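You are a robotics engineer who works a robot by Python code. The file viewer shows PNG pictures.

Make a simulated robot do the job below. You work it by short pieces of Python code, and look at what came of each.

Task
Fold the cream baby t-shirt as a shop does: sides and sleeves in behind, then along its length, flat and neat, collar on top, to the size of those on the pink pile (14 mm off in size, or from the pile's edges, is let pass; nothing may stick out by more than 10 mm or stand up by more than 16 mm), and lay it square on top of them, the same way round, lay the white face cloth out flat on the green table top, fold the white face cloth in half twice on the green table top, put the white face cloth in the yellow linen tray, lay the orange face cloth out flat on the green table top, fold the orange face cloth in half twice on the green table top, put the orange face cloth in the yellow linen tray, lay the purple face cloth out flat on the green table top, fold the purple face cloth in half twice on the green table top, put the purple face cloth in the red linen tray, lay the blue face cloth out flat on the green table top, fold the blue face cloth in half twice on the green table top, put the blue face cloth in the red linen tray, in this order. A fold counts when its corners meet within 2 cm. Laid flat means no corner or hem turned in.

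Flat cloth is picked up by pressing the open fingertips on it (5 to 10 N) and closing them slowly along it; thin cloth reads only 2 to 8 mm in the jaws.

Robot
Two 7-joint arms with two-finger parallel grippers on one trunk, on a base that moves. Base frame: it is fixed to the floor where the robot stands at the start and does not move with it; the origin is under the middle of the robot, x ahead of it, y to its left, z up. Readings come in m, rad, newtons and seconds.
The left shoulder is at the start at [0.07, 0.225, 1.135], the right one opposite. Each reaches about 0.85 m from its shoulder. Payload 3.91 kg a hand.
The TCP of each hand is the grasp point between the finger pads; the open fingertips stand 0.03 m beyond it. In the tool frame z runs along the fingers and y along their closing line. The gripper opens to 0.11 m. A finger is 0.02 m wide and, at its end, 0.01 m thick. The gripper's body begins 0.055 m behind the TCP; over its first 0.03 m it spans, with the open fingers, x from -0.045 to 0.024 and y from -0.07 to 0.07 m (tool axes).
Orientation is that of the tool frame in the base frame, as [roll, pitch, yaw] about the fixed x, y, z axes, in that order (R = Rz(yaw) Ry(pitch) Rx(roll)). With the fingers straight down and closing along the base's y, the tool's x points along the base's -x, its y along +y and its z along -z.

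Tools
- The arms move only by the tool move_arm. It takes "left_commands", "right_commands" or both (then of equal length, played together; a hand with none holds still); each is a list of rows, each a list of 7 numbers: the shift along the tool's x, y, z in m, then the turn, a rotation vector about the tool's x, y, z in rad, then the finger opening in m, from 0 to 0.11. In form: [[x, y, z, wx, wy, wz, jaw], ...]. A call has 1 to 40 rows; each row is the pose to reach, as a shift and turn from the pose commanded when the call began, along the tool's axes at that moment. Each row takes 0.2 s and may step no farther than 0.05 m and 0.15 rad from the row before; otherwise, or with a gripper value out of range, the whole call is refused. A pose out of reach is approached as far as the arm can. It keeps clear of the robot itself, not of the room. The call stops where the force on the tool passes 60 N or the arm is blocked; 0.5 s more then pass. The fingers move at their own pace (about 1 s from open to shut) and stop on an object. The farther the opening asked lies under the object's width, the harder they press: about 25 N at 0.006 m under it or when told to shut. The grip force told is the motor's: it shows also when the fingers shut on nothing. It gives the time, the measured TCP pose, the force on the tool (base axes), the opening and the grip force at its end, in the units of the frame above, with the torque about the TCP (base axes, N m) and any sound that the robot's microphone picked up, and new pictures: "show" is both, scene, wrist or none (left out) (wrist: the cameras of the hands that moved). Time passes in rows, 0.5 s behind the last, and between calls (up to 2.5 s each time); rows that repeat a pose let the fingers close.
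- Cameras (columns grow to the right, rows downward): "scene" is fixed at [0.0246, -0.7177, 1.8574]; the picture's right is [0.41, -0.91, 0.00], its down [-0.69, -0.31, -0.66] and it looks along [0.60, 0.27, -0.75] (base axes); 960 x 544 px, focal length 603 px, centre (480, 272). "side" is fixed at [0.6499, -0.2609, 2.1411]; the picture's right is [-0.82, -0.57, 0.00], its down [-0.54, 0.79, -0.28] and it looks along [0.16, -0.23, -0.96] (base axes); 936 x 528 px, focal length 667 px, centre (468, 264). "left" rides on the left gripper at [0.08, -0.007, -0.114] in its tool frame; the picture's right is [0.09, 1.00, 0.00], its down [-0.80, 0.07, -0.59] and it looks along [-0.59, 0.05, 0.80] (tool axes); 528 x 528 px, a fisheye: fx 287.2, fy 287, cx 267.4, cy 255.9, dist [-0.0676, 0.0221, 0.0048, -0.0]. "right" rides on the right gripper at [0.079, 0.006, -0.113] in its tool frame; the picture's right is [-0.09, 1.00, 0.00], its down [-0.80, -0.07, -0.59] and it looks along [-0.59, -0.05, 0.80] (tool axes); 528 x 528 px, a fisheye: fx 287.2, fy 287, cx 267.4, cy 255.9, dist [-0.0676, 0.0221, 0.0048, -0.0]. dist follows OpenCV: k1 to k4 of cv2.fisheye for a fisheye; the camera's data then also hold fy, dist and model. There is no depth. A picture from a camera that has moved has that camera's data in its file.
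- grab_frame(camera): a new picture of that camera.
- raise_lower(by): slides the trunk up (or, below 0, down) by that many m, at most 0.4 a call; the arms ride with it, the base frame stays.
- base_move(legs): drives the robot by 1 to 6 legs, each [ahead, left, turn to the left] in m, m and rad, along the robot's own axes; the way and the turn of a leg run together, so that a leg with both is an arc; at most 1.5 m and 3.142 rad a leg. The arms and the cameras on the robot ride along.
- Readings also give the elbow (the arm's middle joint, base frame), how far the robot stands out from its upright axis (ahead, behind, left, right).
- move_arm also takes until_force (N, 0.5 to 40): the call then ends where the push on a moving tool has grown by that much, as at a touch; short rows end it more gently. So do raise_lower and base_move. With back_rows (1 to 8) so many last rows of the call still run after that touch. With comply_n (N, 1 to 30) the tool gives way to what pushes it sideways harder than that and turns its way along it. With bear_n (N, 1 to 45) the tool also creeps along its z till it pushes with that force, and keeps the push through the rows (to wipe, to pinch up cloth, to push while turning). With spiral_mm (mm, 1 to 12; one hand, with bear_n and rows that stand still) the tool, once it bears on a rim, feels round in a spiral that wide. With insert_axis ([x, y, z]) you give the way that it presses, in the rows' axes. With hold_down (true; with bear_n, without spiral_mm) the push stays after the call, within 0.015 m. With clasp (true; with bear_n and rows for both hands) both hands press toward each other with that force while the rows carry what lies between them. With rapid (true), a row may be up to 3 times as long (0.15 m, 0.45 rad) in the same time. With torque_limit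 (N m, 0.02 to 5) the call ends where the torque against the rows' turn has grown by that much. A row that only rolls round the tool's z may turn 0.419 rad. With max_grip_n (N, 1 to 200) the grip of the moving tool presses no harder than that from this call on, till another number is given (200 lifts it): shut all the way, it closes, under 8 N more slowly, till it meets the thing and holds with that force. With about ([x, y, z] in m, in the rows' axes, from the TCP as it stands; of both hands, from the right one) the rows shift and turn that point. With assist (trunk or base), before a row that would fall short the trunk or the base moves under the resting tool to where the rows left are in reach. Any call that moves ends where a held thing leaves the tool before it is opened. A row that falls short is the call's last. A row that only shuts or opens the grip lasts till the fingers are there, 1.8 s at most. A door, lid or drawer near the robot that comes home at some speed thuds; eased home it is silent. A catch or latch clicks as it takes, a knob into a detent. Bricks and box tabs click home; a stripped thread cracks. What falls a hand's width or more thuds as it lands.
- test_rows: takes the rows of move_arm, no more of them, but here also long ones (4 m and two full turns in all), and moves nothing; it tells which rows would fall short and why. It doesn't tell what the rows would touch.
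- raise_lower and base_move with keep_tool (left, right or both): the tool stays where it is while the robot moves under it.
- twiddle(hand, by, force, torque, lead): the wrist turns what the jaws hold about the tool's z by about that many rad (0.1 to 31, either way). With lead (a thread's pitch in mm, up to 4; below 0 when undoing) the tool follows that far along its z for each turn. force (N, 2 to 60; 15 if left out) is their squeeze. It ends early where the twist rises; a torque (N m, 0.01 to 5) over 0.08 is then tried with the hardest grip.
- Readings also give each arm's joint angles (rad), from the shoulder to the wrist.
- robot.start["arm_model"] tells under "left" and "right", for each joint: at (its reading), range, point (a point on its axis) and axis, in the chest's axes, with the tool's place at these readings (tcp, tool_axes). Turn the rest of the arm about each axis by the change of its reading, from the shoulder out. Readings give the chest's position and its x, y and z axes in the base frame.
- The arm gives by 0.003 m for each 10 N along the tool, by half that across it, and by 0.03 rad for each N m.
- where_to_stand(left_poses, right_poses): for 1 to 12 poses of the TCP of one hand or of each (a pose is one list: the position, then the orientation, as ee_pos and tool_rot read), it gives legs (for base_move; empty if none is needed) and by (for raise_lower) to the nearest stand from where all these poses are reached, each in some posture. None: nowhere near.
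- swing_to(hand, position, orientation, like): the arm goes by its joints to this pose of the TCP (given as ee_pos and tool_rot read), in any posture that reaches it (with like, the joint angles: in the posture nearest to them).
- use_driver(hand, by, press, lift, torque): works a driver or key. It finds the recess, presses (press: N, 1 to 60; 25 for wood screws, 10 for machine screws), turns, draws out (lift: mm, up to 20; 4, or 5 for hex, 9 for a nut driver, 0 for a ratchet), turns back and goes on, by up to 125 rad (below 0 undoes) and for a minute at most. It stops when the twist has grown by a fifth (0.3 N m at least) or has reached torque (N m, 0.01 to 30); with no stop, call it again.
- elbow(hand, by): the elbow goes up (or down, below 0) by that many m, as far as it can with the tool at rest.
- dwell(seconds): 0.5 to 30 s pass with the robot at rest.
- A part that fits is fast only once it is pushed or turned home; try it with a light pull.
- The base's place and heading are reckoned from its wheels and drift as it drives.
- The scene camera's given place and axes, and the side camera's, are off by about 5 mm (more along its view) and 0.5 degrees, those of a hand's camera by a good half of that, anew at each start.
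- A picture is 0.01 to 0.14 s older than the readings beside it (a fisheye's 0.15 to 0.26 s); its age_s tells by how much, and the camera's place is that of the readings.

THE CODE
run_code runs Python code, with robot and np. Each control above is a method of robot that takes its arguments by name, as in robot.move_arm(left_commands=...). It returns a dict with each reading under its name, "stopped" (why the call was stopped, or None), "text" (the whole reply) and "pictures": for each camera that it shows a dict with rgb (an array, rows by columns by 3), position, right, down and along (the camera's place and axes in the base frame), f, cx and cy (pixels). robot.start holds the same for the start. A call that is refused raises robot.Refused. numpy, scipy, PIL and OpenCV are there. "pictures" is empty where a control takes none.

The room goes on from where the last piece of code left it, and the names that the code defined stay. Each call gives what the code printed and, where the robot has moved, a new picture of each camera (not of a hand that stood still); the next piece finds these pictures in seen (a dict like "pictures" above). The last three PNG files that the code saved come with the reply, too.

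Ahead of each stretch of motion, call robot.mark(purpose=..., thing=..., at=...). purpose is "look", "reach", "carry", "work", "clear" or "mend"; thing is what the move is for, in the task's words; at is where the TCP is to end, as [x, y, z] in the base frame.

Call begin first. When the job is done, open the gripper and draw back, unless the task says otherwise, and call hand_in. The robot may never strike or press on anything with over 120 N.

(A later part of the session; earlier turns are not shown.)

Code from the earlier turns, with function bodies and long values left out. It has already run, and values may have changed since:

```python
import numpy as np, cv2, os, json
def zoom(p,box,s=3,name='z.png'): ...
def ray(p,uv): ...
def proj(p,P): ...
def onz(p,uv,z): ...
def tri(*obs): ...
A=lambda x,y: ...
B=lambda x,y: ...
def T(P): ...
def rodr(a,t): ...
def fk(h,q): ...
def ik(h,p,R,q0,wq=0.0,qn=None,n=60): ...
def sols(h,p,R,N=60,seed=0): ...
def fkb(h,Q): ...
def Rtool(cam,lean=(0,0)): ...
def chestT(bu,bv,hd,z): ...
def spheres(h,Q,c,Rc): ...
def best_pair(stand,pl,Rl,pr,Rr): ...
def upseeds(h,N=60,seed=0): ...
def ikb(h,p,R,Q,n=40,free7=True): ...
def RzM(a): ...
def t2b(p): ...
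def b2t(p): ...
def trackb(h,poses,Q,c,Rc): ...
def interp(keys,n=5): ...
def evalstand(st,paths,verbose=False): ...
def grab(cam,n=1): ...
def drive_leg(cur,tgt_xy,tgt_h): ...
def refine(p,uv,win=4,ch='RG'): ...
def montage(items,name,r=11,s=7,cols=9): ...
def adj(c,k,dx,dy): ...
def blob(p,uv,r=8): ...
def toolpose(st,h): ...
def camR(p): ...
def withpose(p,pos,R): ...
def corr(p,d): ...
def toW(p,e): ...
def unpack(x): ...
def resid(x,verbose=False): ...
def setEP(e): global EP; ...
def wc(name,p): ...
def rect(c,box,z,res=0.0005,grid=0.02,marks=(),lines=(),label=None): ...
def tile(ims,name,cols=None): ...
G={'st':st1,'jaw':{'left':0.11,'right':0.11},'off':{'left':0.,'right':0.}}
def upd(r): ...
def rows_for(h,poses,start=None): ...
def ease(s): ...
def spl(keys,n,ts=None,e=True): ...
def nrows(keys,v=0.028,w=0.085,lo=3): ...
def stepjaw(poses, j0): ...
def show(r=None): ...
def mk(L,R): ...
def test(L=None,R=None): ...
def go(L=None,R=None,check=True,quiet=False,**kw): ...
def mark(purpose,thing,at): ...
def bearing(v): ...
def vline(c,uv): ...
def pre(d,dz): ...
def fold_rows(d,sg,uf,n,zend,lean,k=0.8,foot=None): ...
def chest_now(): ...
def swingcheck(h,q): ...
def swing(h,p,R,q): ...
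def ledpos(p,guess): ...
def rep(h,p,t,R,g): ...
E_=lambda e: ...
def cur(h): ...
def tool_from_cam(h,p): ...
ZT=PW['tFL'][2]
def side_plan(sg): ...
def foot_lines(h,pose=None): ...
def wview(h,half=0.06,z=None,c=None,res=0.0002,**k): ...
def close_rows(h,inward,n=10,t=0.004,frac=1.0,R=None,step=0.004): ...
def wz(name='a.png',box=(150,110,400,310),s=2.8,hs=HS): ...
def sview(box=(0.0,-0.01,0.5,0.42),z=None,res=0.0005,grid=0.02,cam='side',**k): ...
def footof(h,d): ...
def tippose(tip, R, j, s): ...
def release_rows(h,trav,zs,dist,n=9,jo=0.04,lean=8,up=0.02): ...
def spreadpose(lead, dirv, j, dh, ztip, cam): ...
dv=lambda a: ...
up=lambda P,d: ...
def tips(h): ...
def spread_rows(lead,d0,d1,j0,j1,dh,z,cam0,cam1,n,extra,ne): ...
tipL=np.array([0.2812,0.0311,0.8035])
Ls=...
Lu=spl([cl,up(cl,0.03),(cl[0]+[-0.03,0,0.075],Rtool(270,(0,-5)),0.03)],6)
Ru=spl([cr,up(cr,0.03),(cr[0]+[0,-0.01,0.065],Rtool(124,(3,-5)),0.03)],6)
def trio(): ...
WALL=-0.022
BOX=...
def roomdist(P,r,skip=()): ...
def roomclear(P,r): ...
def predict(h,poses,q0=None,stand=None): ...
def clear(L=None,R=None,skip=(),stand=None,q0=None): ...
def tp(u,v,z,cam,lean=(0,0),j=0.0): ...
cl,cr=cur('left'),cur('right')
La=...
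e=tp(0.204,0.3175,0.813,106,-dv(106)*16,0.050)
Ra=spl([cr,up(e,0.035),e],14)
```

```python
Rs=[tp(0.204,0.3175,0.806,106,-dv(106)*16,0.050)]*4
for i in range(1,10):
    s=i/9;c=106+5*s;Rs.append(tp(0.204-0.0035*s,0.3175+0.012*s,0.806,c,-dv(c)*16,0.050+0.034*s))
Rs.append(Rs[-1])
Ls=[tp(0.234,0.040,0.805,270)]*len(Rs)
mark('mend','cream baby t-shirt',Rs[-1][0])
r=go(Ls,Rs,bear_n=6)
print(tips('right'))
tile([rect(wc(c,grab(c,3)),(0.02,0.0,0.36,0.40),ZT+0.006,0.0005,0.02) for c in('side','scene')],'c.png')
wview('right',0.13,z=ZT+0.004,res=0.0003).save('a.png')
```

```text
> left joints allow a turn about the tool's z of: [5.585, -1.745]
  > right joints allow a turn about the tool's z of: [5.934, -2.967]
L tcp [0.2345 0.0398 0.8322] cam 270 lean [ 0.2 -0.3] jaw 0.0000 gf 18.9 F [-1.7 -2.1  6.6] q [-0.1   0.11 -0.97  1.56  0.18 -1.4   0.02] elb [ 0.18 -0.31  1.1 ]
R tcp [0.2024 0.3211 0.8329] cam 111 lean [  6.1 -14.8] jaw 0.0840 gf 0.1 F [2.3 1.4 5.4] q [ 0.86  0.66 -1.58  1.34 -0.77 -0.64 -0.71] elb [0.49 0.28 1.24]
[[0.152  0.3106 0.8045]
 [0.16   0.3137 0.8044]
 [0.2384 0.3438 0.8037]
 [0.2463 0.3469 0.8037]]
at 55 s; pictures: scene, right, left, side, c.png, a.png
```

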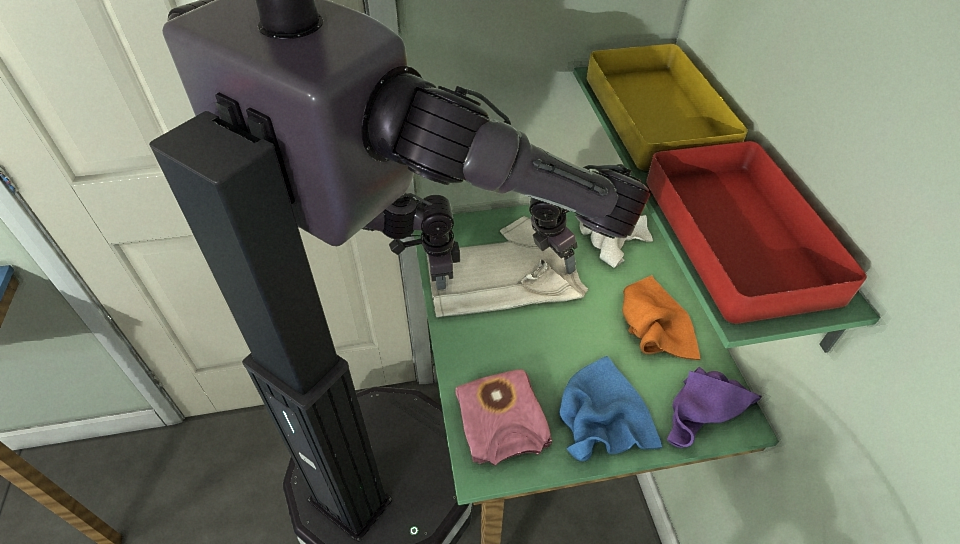

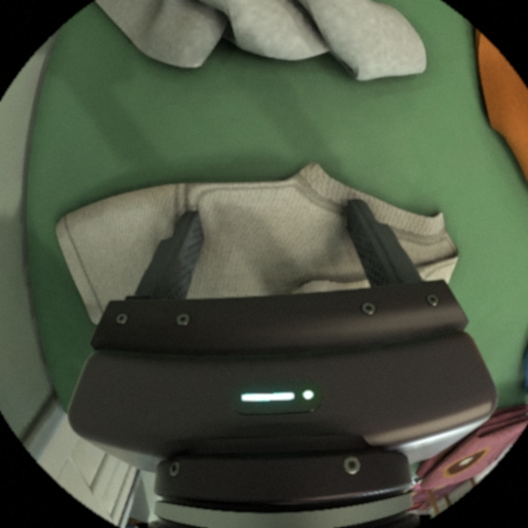

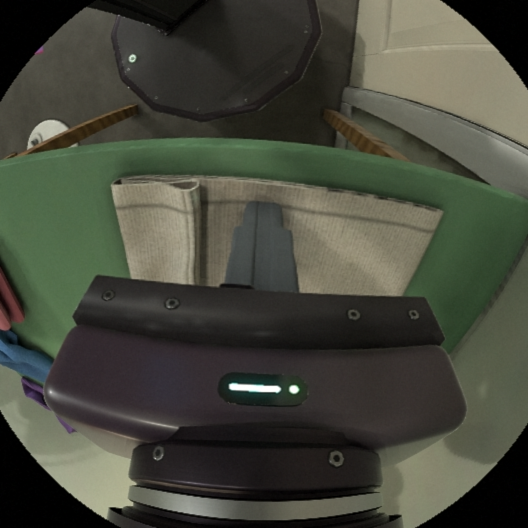

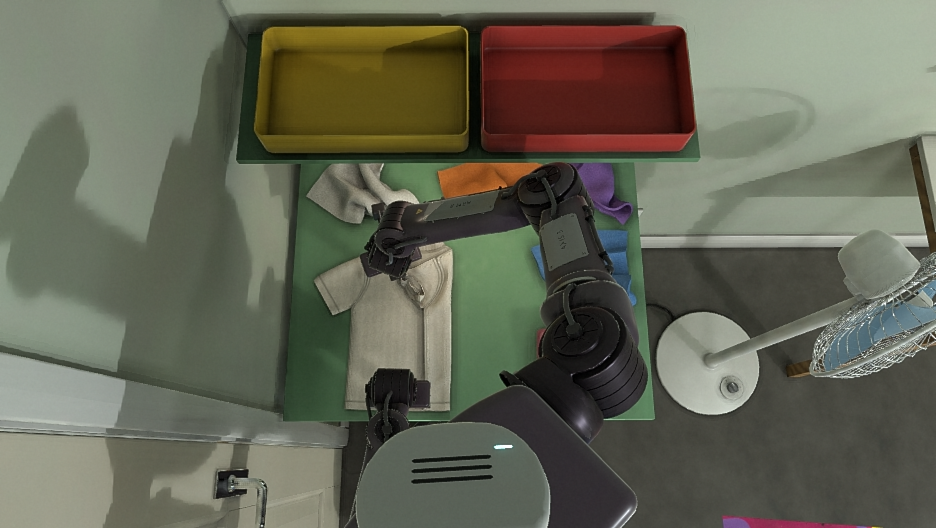

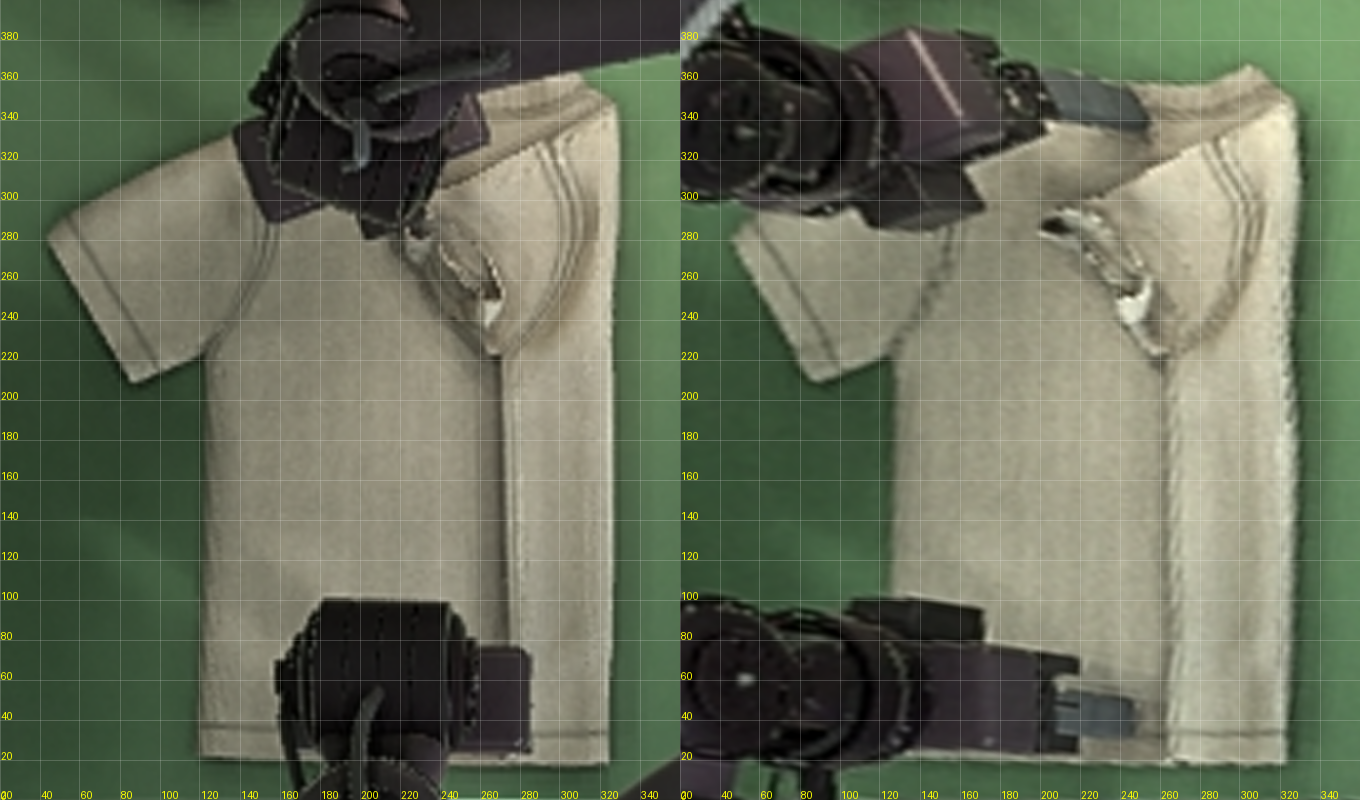

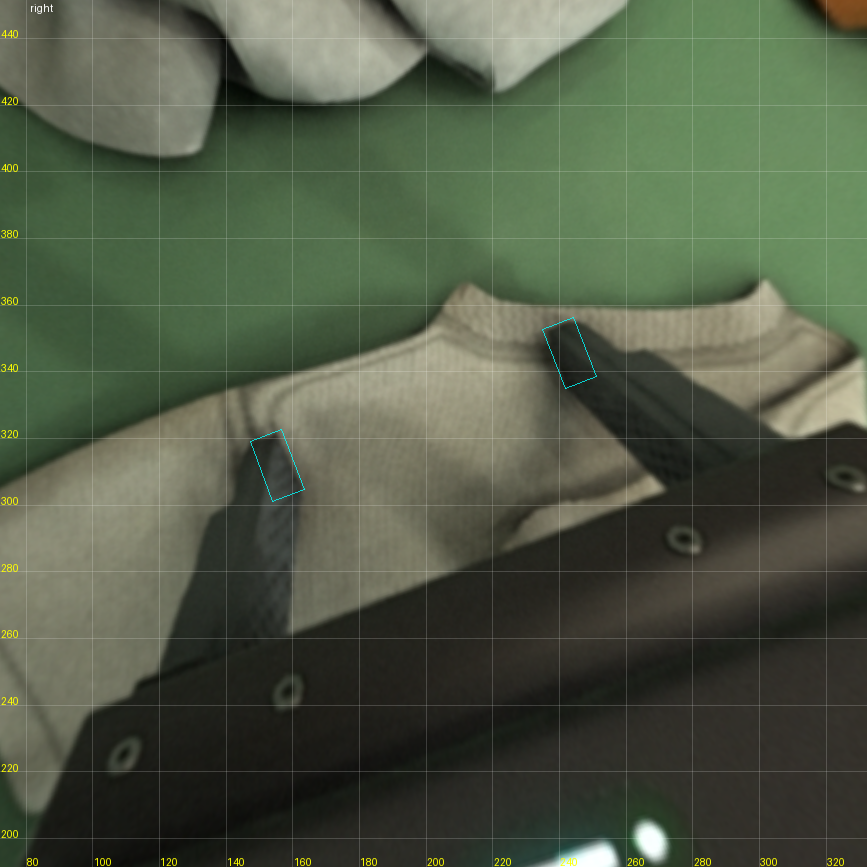

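```python
cl,cr=cur('left'),cur('right')
a=tp(0.274,0.288,0.817,125,(0,-6));b=tp(0.204,0.232,0.8125,125,(0,-4))
Ra=spl([cr,(cr[0]+[0.01,-0.003,0.03],cr[1],0.06),(up(a,0.03)[0],a[1],0.0),a],9)+spl([a,b],7)
Ra+=spl([b,tp(0.15,0.235,0.845,122,(3,-5),0.018),tp(0.10,0.25,0.85,121,(3,-5),0.018)],6)
La=spl([cl,(cl[0]+[-0.005,0,0.025],cl[1],0.0),tp(0.133,0.036,0.84,270,(0,0),0.018)],9);La+=[La[-1]]*(len(Ra)-len(La))
clear(La,Ra)
mark('mend','cream baby t-shirt',b[0])
r=go(La,Ra)
tile([rect(wc(c,grab(c,3)),(0.02,0.0,0.36,0.40),ZT+0.006,0.0005,0.02) for c in('side','scene')],'c.png')
rect(wc('right',grab('right',3)),(0.02,0.17,0.34,0.39),ZT+0.004,0.00025,0.02).save('a.png')
rect(wc('left',grab('left',3)),(0.09,-0.01,0.35,0.13),ZT+0.004,0.0002,0.02).save('b.png')
```

```text
left {} err 0.000 end q [-0.14  0.11 -0.65  1.69  0.06 -1.51 -0.18] elb [ 0.18 -0.32  1.1 ]
  right {'shelf': '0.036@5/13', 'trays': '0.034@5/5'} err 0.000 end q [ 0.98  0.34 -1.5   1.13 -1.12 -0.51 -0.68] elb [0.39 0.26 1.24]
  arms 0.078
  > left joints allow a turn about the tool's z of: [5.411, -2.793]
  > right joints allow a turn about the tool's z of: [6.109, -2.967]
L tcp [0.1322 0.0356 0.8682] cam 270 lean [-0.2  0.3] jaw 0.0179 gf 0.0 F [-0.9 -1.2 -2.4] q [-0.16  0.11 -0.64  1.7   0.05 -1.51 -0.18] elb [ 0.18 -0.32  1.1 ]
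R tcp [0.1015 0.2483 0.8786] cam 121 lean [ 2.7 -4.9] jaw 0.0181 gf 0.1 F [3.5 3.5 0.8] q [ 0.97  0.34 -1.48  1.14 -1.14 -0.54 -0.68] elb [0.39 0.26 1.24]
at 60 s; pictures: scene, right, left, side, c.png, a.png, b.png
```

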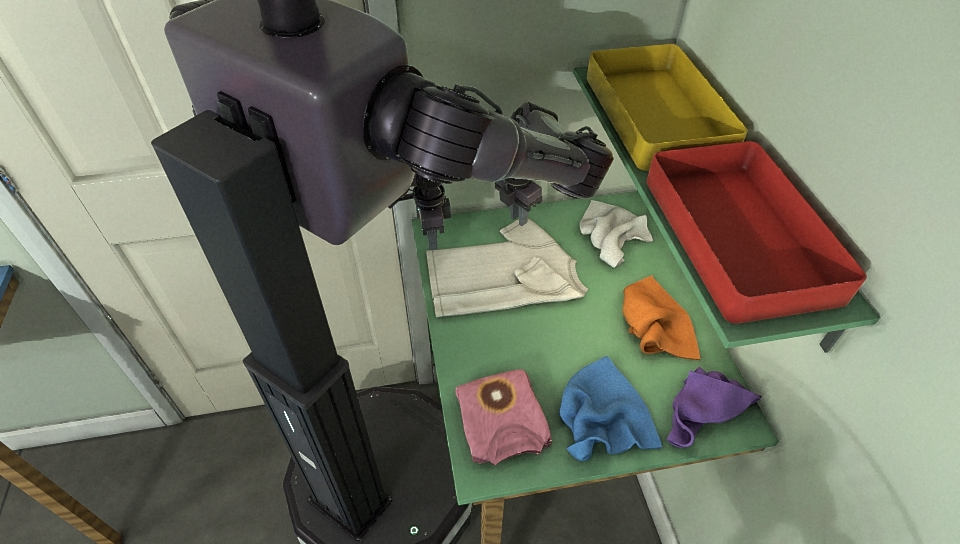

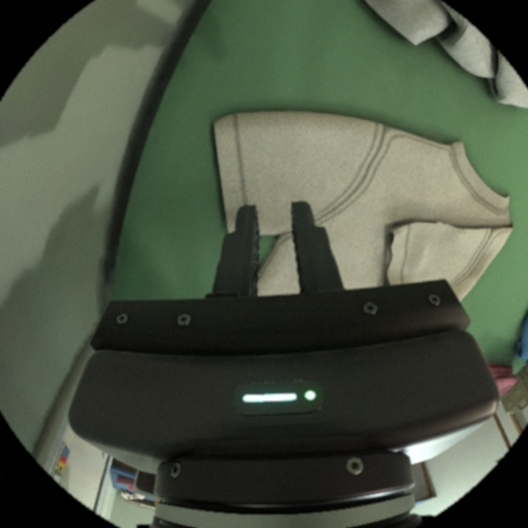

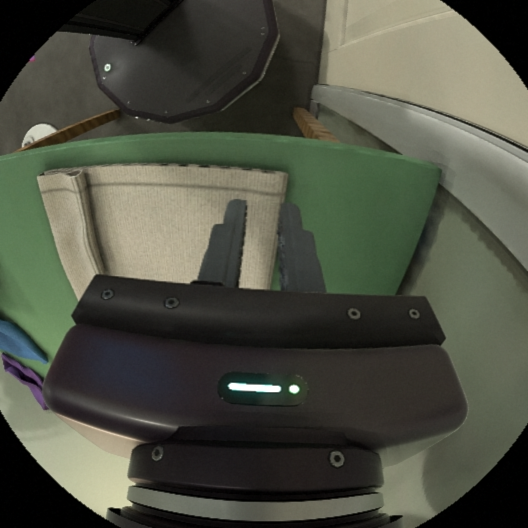

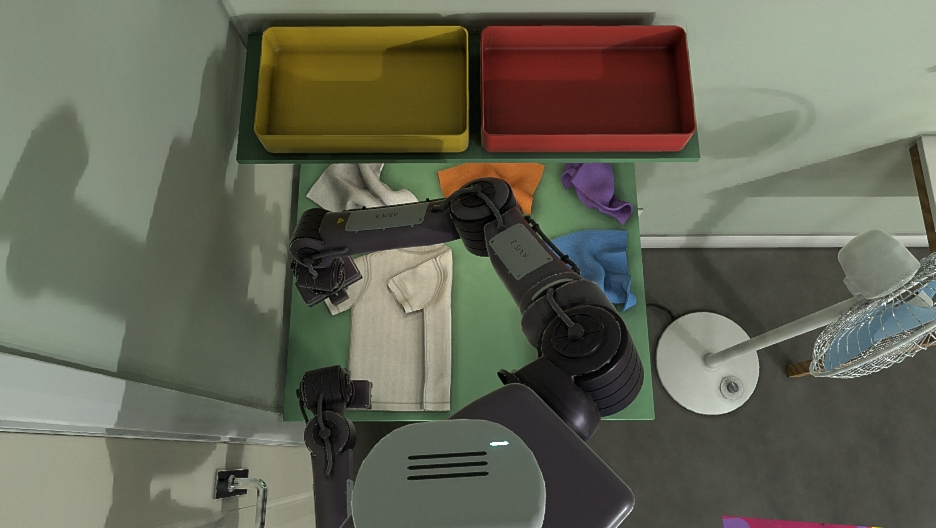

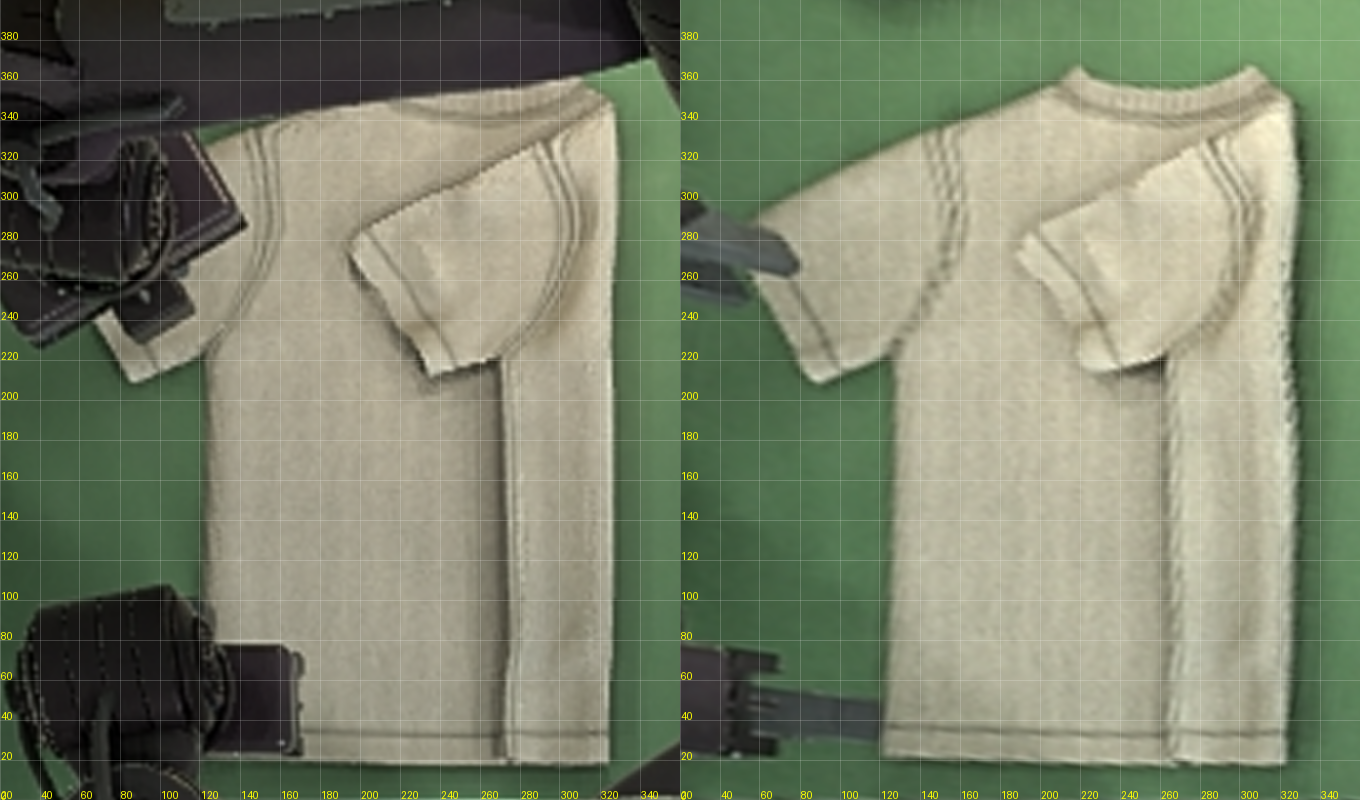

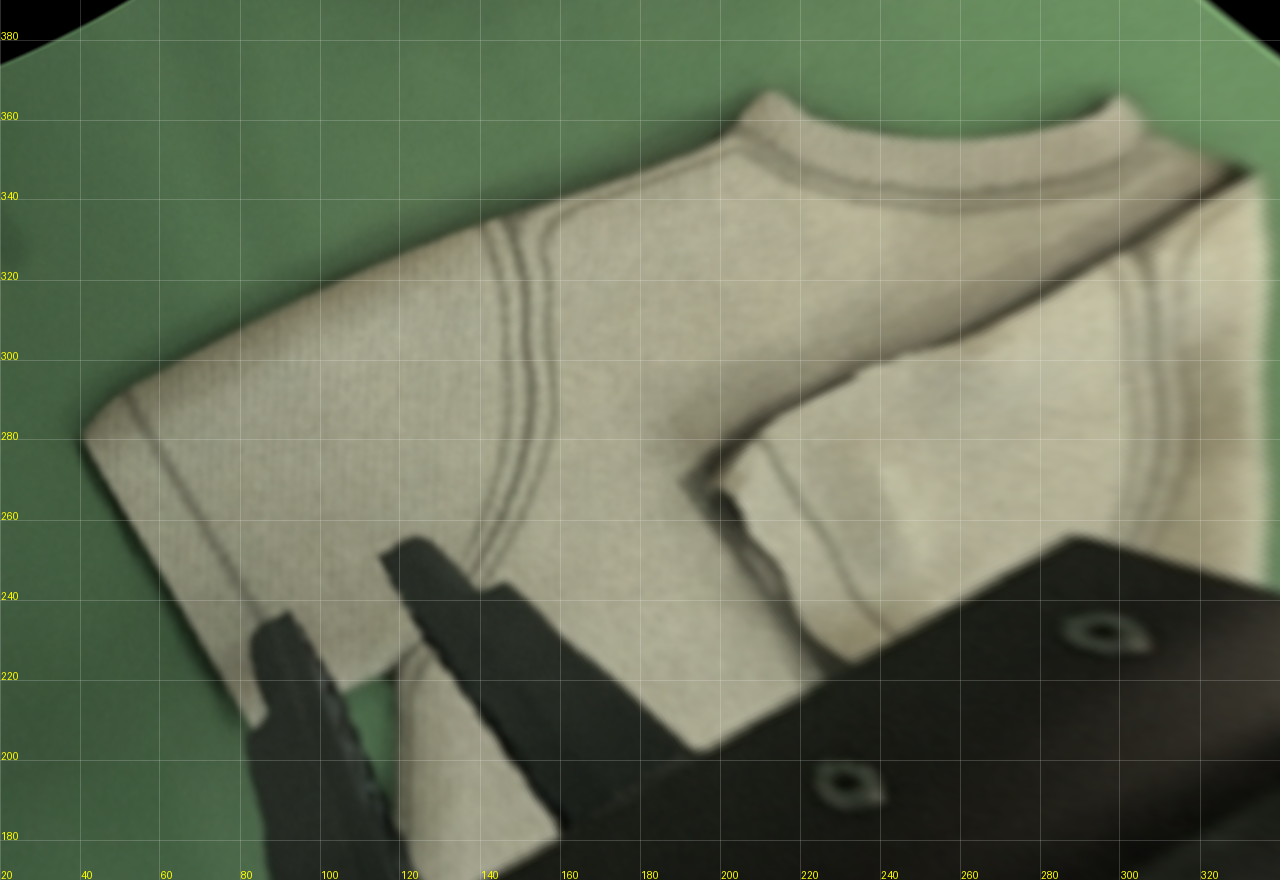

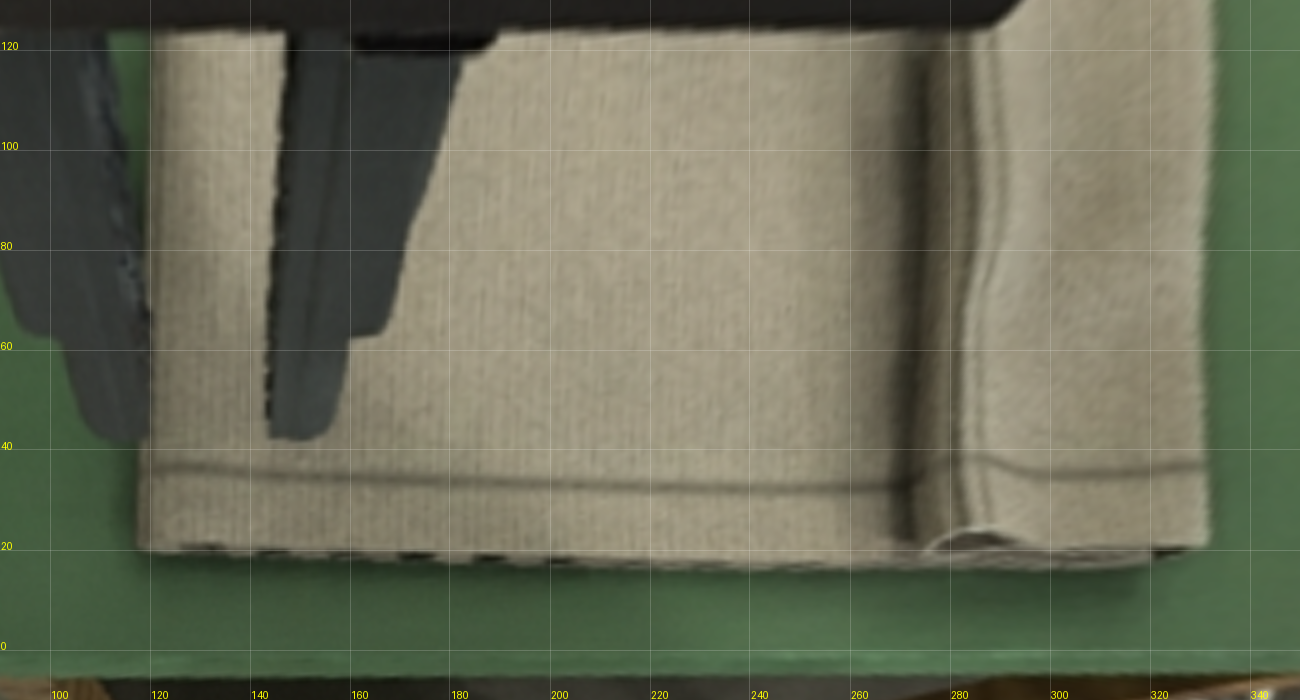

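```python
Tp=np.array([0.040,0.281]);Bc=np.array([0.086,0.208]);a=(Tp-Bc)/np.linalg.norm(Tp-Bc);nn=np.array([-a[1],a[0]]);C=Tp+(Bc-Tp)*0.40
sl=dict(far=dict(out=C-0.005*nn,n=nn,w=0.019,cam=bearing(a),lean=-a*3),near=dict(out=np.array([0.1185+0.005,0.034]),n=np.array([-1.,0]),w=0.019,cam=270))
print(sl)
Ld=spl([cur('left'),pre(sl['near'],0.006)],6);Rd_=spl([cur('right'),pre(sl['far'],0.025),pre(sl['far'],0.006)],6)
clear(Ld,Rd_)
mark('reach','cream baby t-shirt',Rd_[-1][0])
r=go(Ld,Rd_)
tile([wview('left'),wview('right')],'a.png')
```

```text
{'far': {'out': array([0.0626, 0.2545]), 'n': array([-0.846 , -0.5331]), 'w': 0.019, 'cam': np.float64(122.21654605857563), 'lean': array([ 1.5994, -2.5381])}, 'near': {'out': array([0.1235, 0.034 ]), 'n': array([-1.,  0.]), 'w': 0.019, 'cam': 270}}
  left {} err 0.000 end q [-0.14  0.1  -0.64  1.6   0.05 -1.43 -0.18] elb [ 0.18 -0.32  1.1 ]
  right {'wall': '0.027@5/22', 'shelf': '0.059@2/13'} err 0.000 end q [ 0.97  0.13 -1.51  0.71 -1.04 -0.39 -0.9 ] elb [0.34 0.22 1.23]
  arms 0.100
  > left joints allow a turn about the tool's z of: [5.411, -1.92]
  > right joints allow a turn about the tool's z of: [5.411, -2.793]
L tcp [0.1331 0.0344 0.8385] cam 270 lean [-0.2  0.3] jaw 0.0179 gf 0.2 F [-1.5 -0.8 -2.1] q [-0.15  0.1  -0.64  1.61  0.05 -1.43 -0.18] elb [ 0.18 -0.32  1.1 ]
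R tcp [0.0725 0.2596 0.8382] cam 122 lean [ 1.5 -2.5] jaw 0.0181 gf 0.1 F [ 0.1  3.5 -0.1] q [ 0.97  0.14 -1.51  0.74 -1.04 -0.4  -0.88] elb [0.34 0.22 1.23]
at 62 s; pictures: scene, right, left, side, a.png
```

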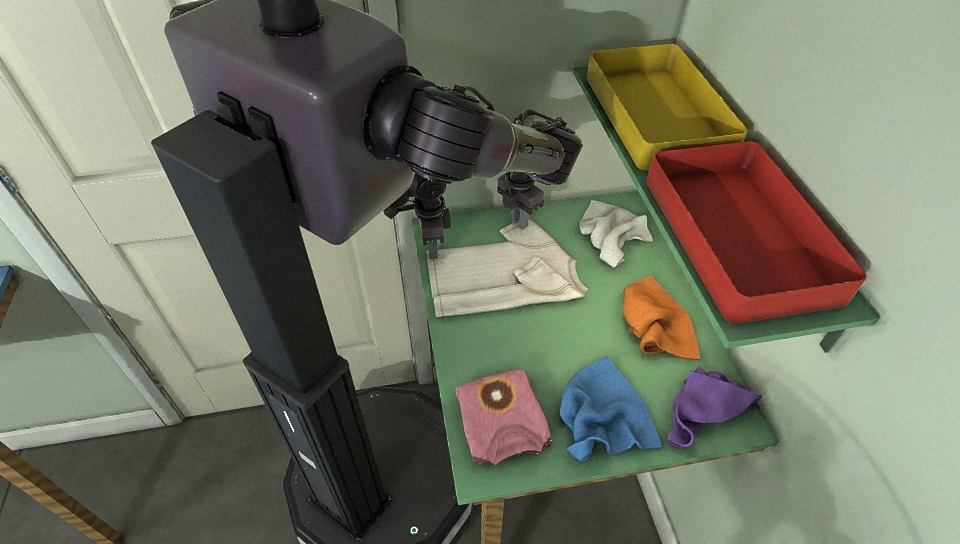

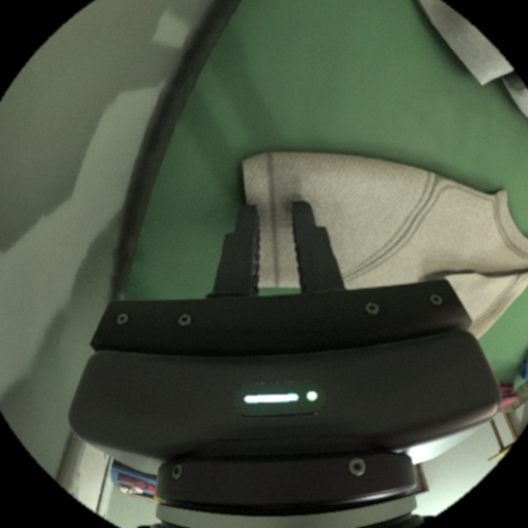

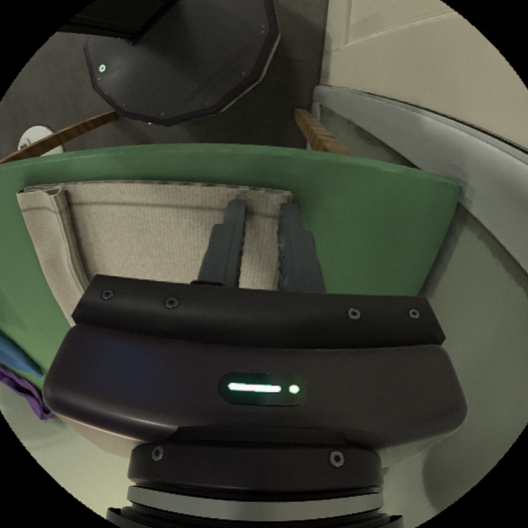

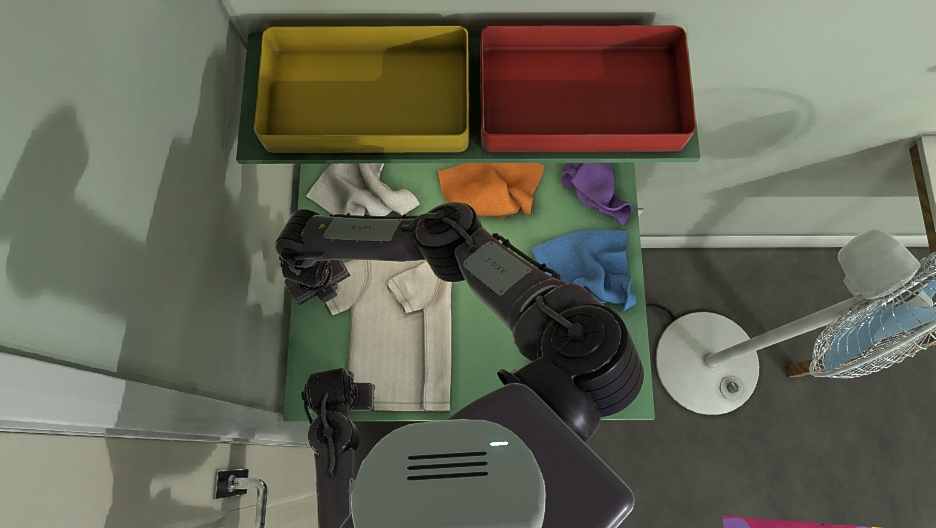

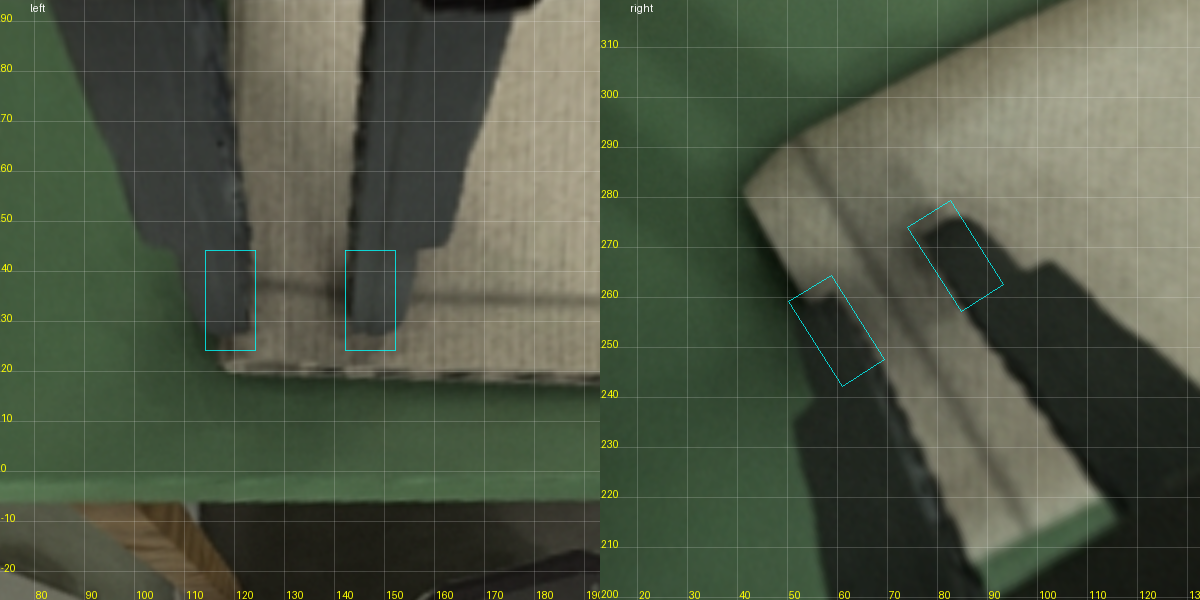

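```python
def pinch_rows(h,inward,dz=-0.005,npress=4,t=0.004,step=0.0036,hold=3,frac=1.0,pose=None):
    p,R,w=pose or cur(h);p=p+R[:,2]*(-dz);o=[(p,R,w)]*npress;j=w;inward=np.r_[inward,0]
    while j>0:
        j=j-step
        if j<0.0066:j=0
        o.append((p+inward*frac*((w-max(j,t))/2+0.0008),R,j))
    return o+[o[-1]]*hold
def eq(L,R):
    n=max(len(L),len(R));return L+[L[-1]]*(n-len(L)),R+[R[-1]]*(n-len(R))
mark('work','cream baby t-shirt',cur('right')[0])
r=go(*eq(pinch_rows('left',-sl['near']['n'],-0.004),pinch_rows('right',-sl['far']['n'],-0.004)),bear_n=7)
wz('b.png');sview((0.02,0.0,0.36,0.40),ZT+0.004).save('a.png')
```

```text
> left joints allow a turn about the tool's z of: [5.411, -1.745]
  > right joints allow a turn about the tool's z of: [5.236, -2.793]
L tcp [0.1393 0.0351 0.8323] cam 270 lean [ 0.  -0.1] jaw 0.0032 gf 3.3 F [-3.9 -1.4  9.3] q [-0.14  0.1  -0.66  1.58  0.06 -1.41 -0.17] elb [ 0.18 -0.32  1.1 ]
R tcp [0.0761 0.263  0.8323] cam 122 lean [ 1.9 -2.8] jaw 0.0021 gf 21.3 F [-2.1  0.3  6. ] q [ 0.96  0.15 -1.52  0.73 -1.02 -0.39 -0.9 ] elb [0.34 0.22 1.23]
at 65 s; pictures: scene, right, left, side, b.png, a.png
```

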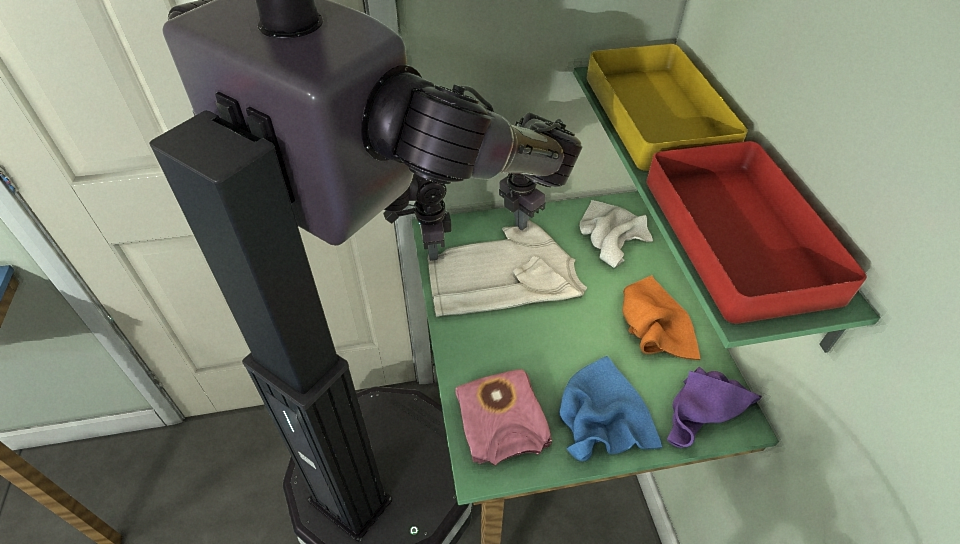

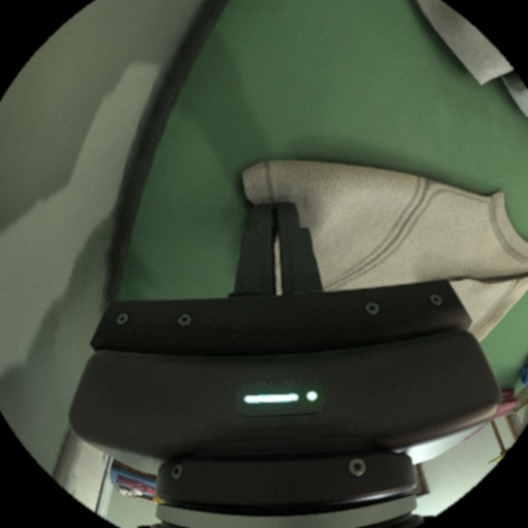

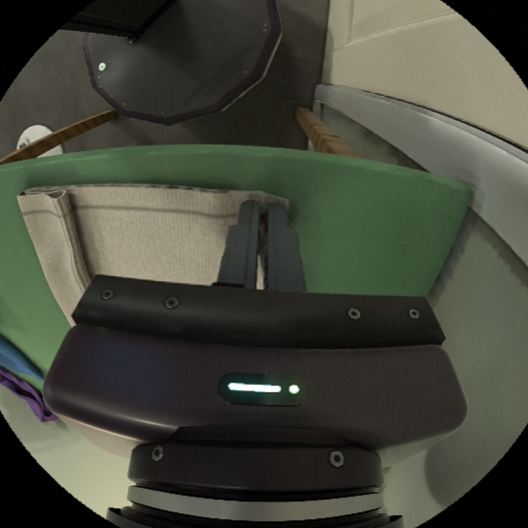

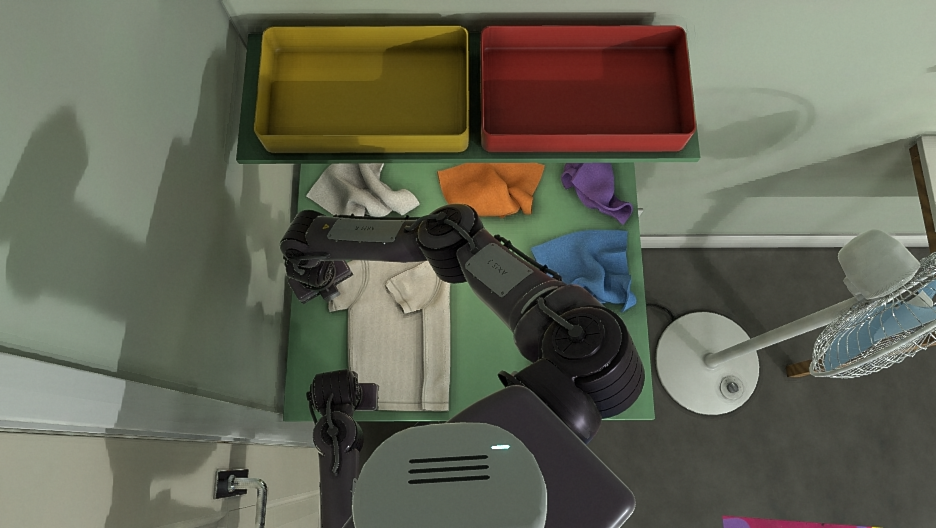

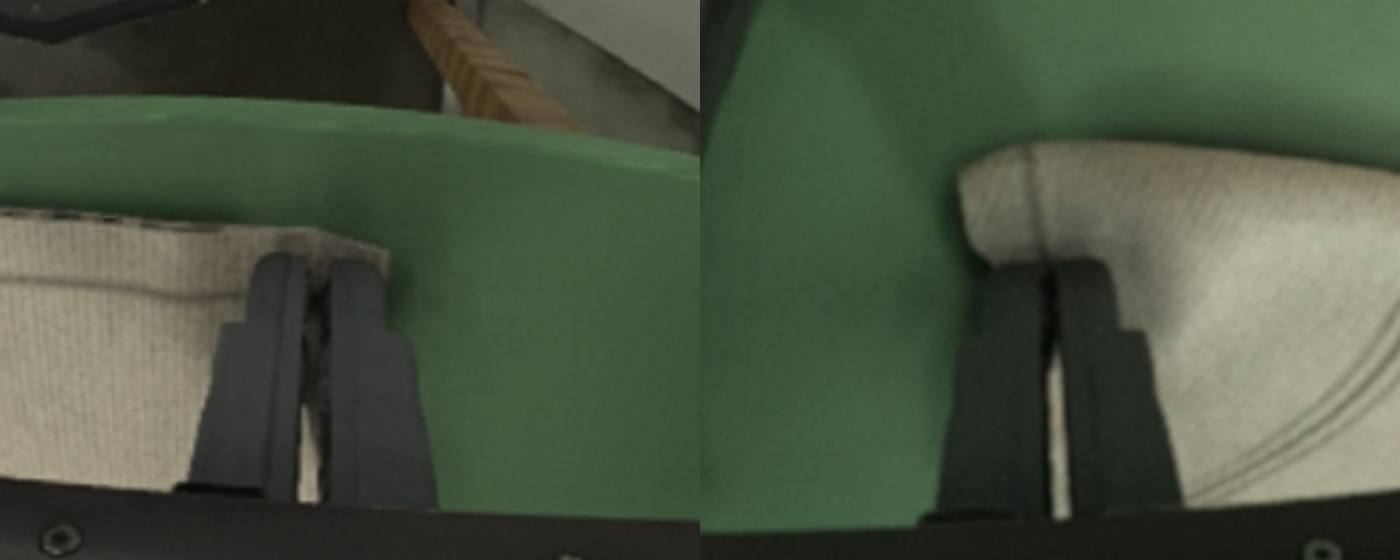

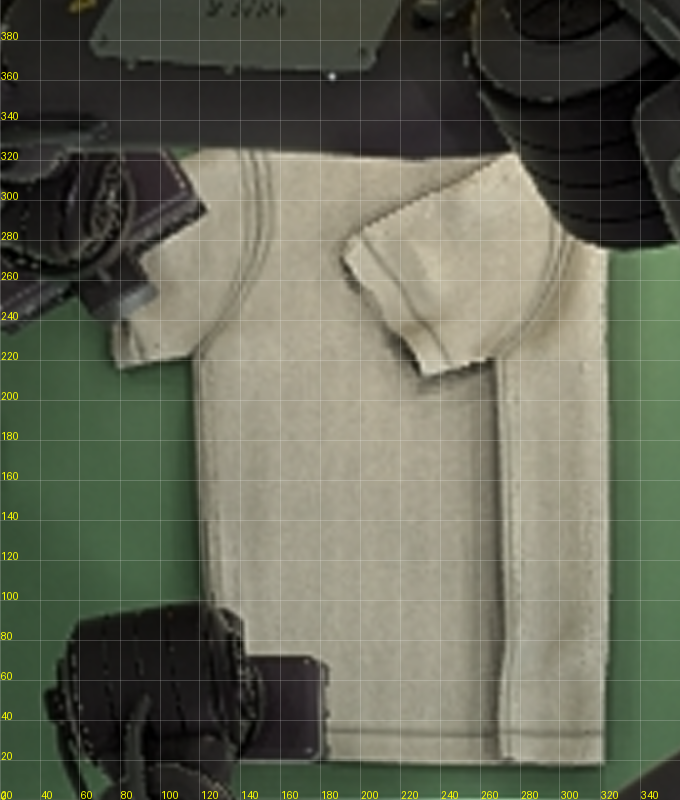

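```python
fl,fr=footof('left',sl['near']),footof('right',sl['far']);print(fl,fr)
Lf=fold_rows(sl['near'],-1,0.171,18,0.0113,20,k=0.9,foot=fl)
Rf=fold_rows(sl['far'],-1,0.168,18,0.021,20,k=0.75,foot=fr)
clear(Lf,Rf);print(test(Lf,Rf))
mark('work','cream baby t-shirt',Rf[-1][0])
r=go(Lf[:8],Rf[:8])
wz('b.png',(100,80,450,310),2)
```

```text
[0.1409 0.0351] [0.077  0.2636]
  left {'wall': '0.057@17/5', 'handle': '0.016@16/5'} err 0.000 end q [ 0.25  0.2  -1.48  1.51  0.35 -1.56  0.31] elb [ 0.09 -0.26  1.11]
  right {'wall': '0.032@0/22', 'shelf': '0.034@10/13', 'trays': '0.047@8/5'} err 0.000 end q [ 0.46  1.   -1.21  1.66 -0.59 -0.39 -0.03] elb [0.61 0.26 1.24]
  arms 0.118
every row is in reach
  > left joints allow a turn about the tool's z of: [5.585, -2.967]
  > right joints allow a turn about the tool's z of: [5.934, -3.316]
L tcp [0.1669 0.0348 0.863 ] cam 270 lean [8.6 0.2] jaw 0.0017 gf 25.3 F [-2.1 -0.7 -3. ] q [ 0.    0.25 -1.03  1.68  0.22 -1.51  0.04] elb [ 0.13 -0.32  1.1 ]
R tcp [0.1518 0.2633 0.9103] cam 97 lean [ 9.  -1.3] jaw 0.0021 gf 21.0 F [ 0.8  5.  -0.7] q [ 0.86  0.63 -1.3   1.48 -1.12 -0.53 -0.33] elb [0.48 0.28 1.24]
at 68 s; pictures: scene, right, left, side, b.png
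```

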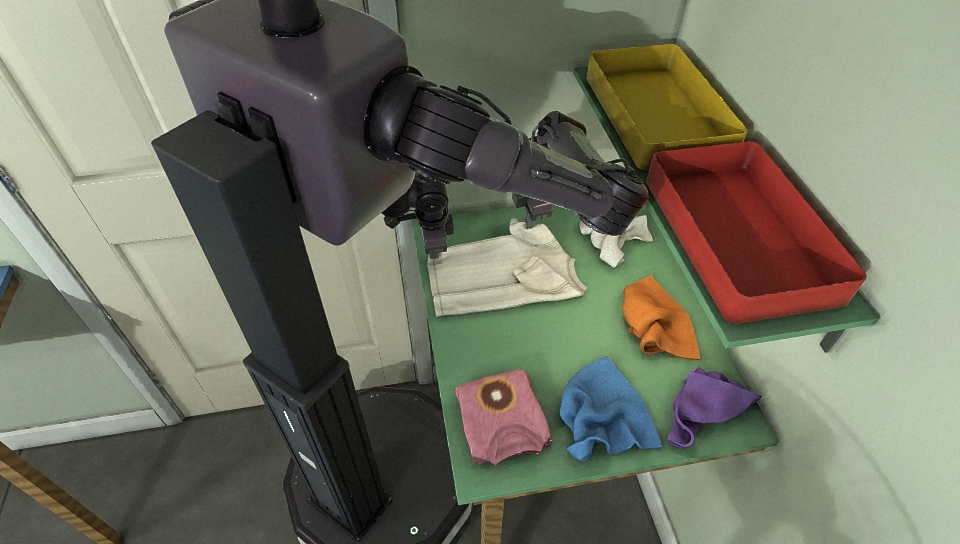

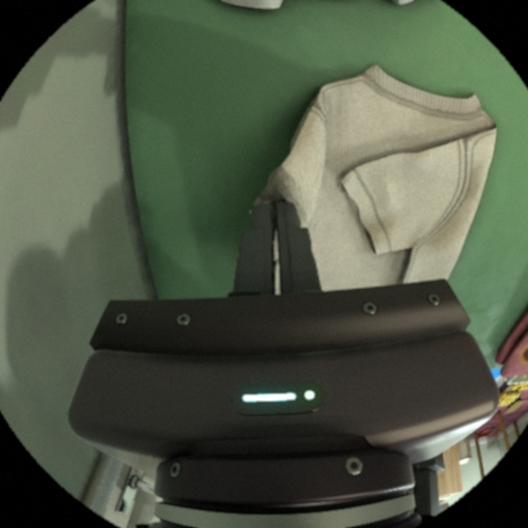

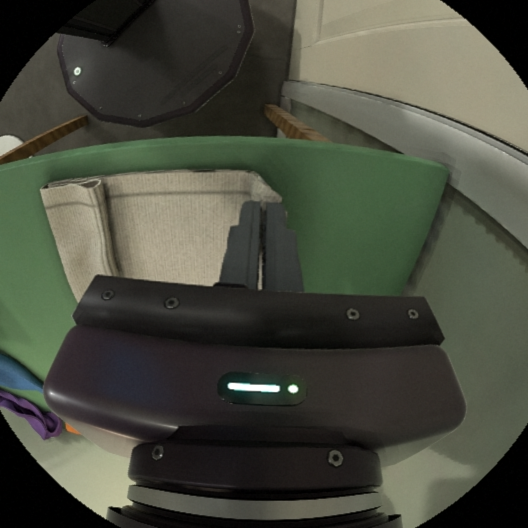

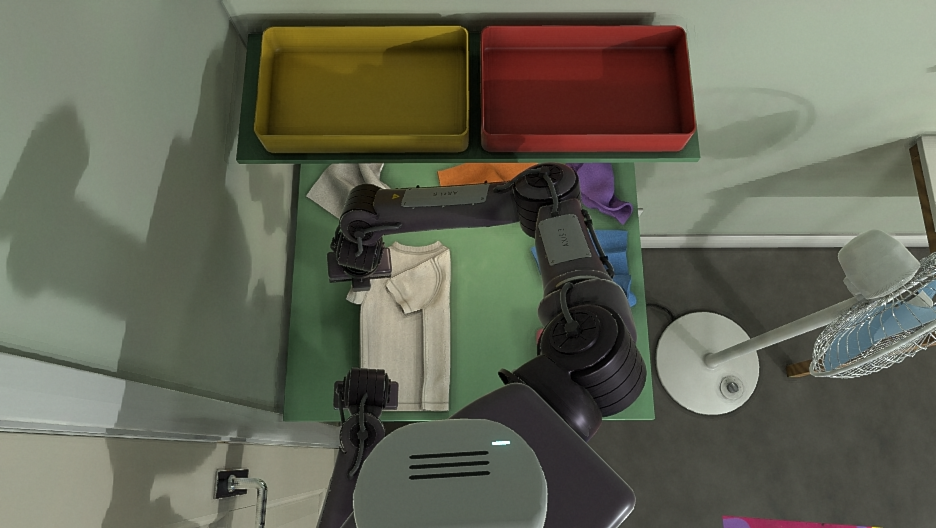

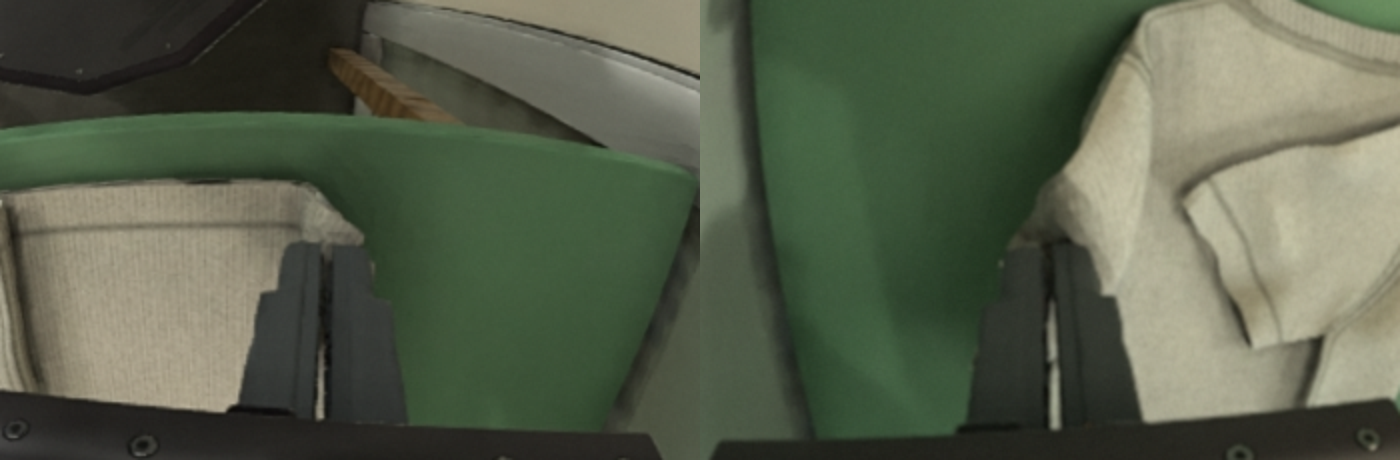

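```python
Lf2=[]
for p,R,j in Lf[8:]:
    tip=p+R[:,2]*0.03;Lf2.append(tp(*tip,270,(10,0)))
clear(Lf2,Rf[8:])
r=go(Lf2,Rf[8:])
wz('b.png',(100,80,450,310),2)
tile([rect(wc(c,grab(c,3)),(0.10,0.0,0.36,0.40),ZT+0.006,0.0004,0.02) for c in('side','scene')],'c.png')
tile([wview('left',0.07,z=ZT+0.006,res=0.00022),wview('right',0.11,z=ZT+0.006,res=0.00034)],'a.png')
```

```text
left {'handle': '0.039@4/5'} err 0.000 end q [ 0.06  0.21 -1.18  1.59  0.27 -1.48  0.14] elb [ 0.13 -0.3   1.1 ]
  right {'shelf': '0.033@2/13', 'trays': '0.045@0/5'} err 0.000 end q [ 0.45  1.   -1.21  1.67 -0.59 -0.39 -0.02] elb [0.61 0.26 1.24]
  arms 0.129
  > left joints allow a turn about the tool's z of: [5.585, -2.618]
  > right joints allow a turn about the tool's z of: [4.538, -3.491]
L tcp [0.2041 0.0347 0.8436] cam 270 lean [9.9 0.1] jaw 0.0017 gf 25.2 F [-0.6 -1.4 -1.5] q [ 0.06  0.22 -1.18  1.6   0.26 -1.48  0.14] elb [ 0.13 -0.3   1.1 ]
R tcp [0.2667 0.2654 0.8511] cam 59 lean [20.1 -0.2] jaw 0.0019 gf 20.2 F [-0.1  2.8  0.6] q [ 0.45  1.   -1.2   1.68 -0.58 -0.41 -0.02] elb [0.61 0.26 1.24]
at 70 s; pictures: scene, right, left, side, b.png, c.png, a.png
```

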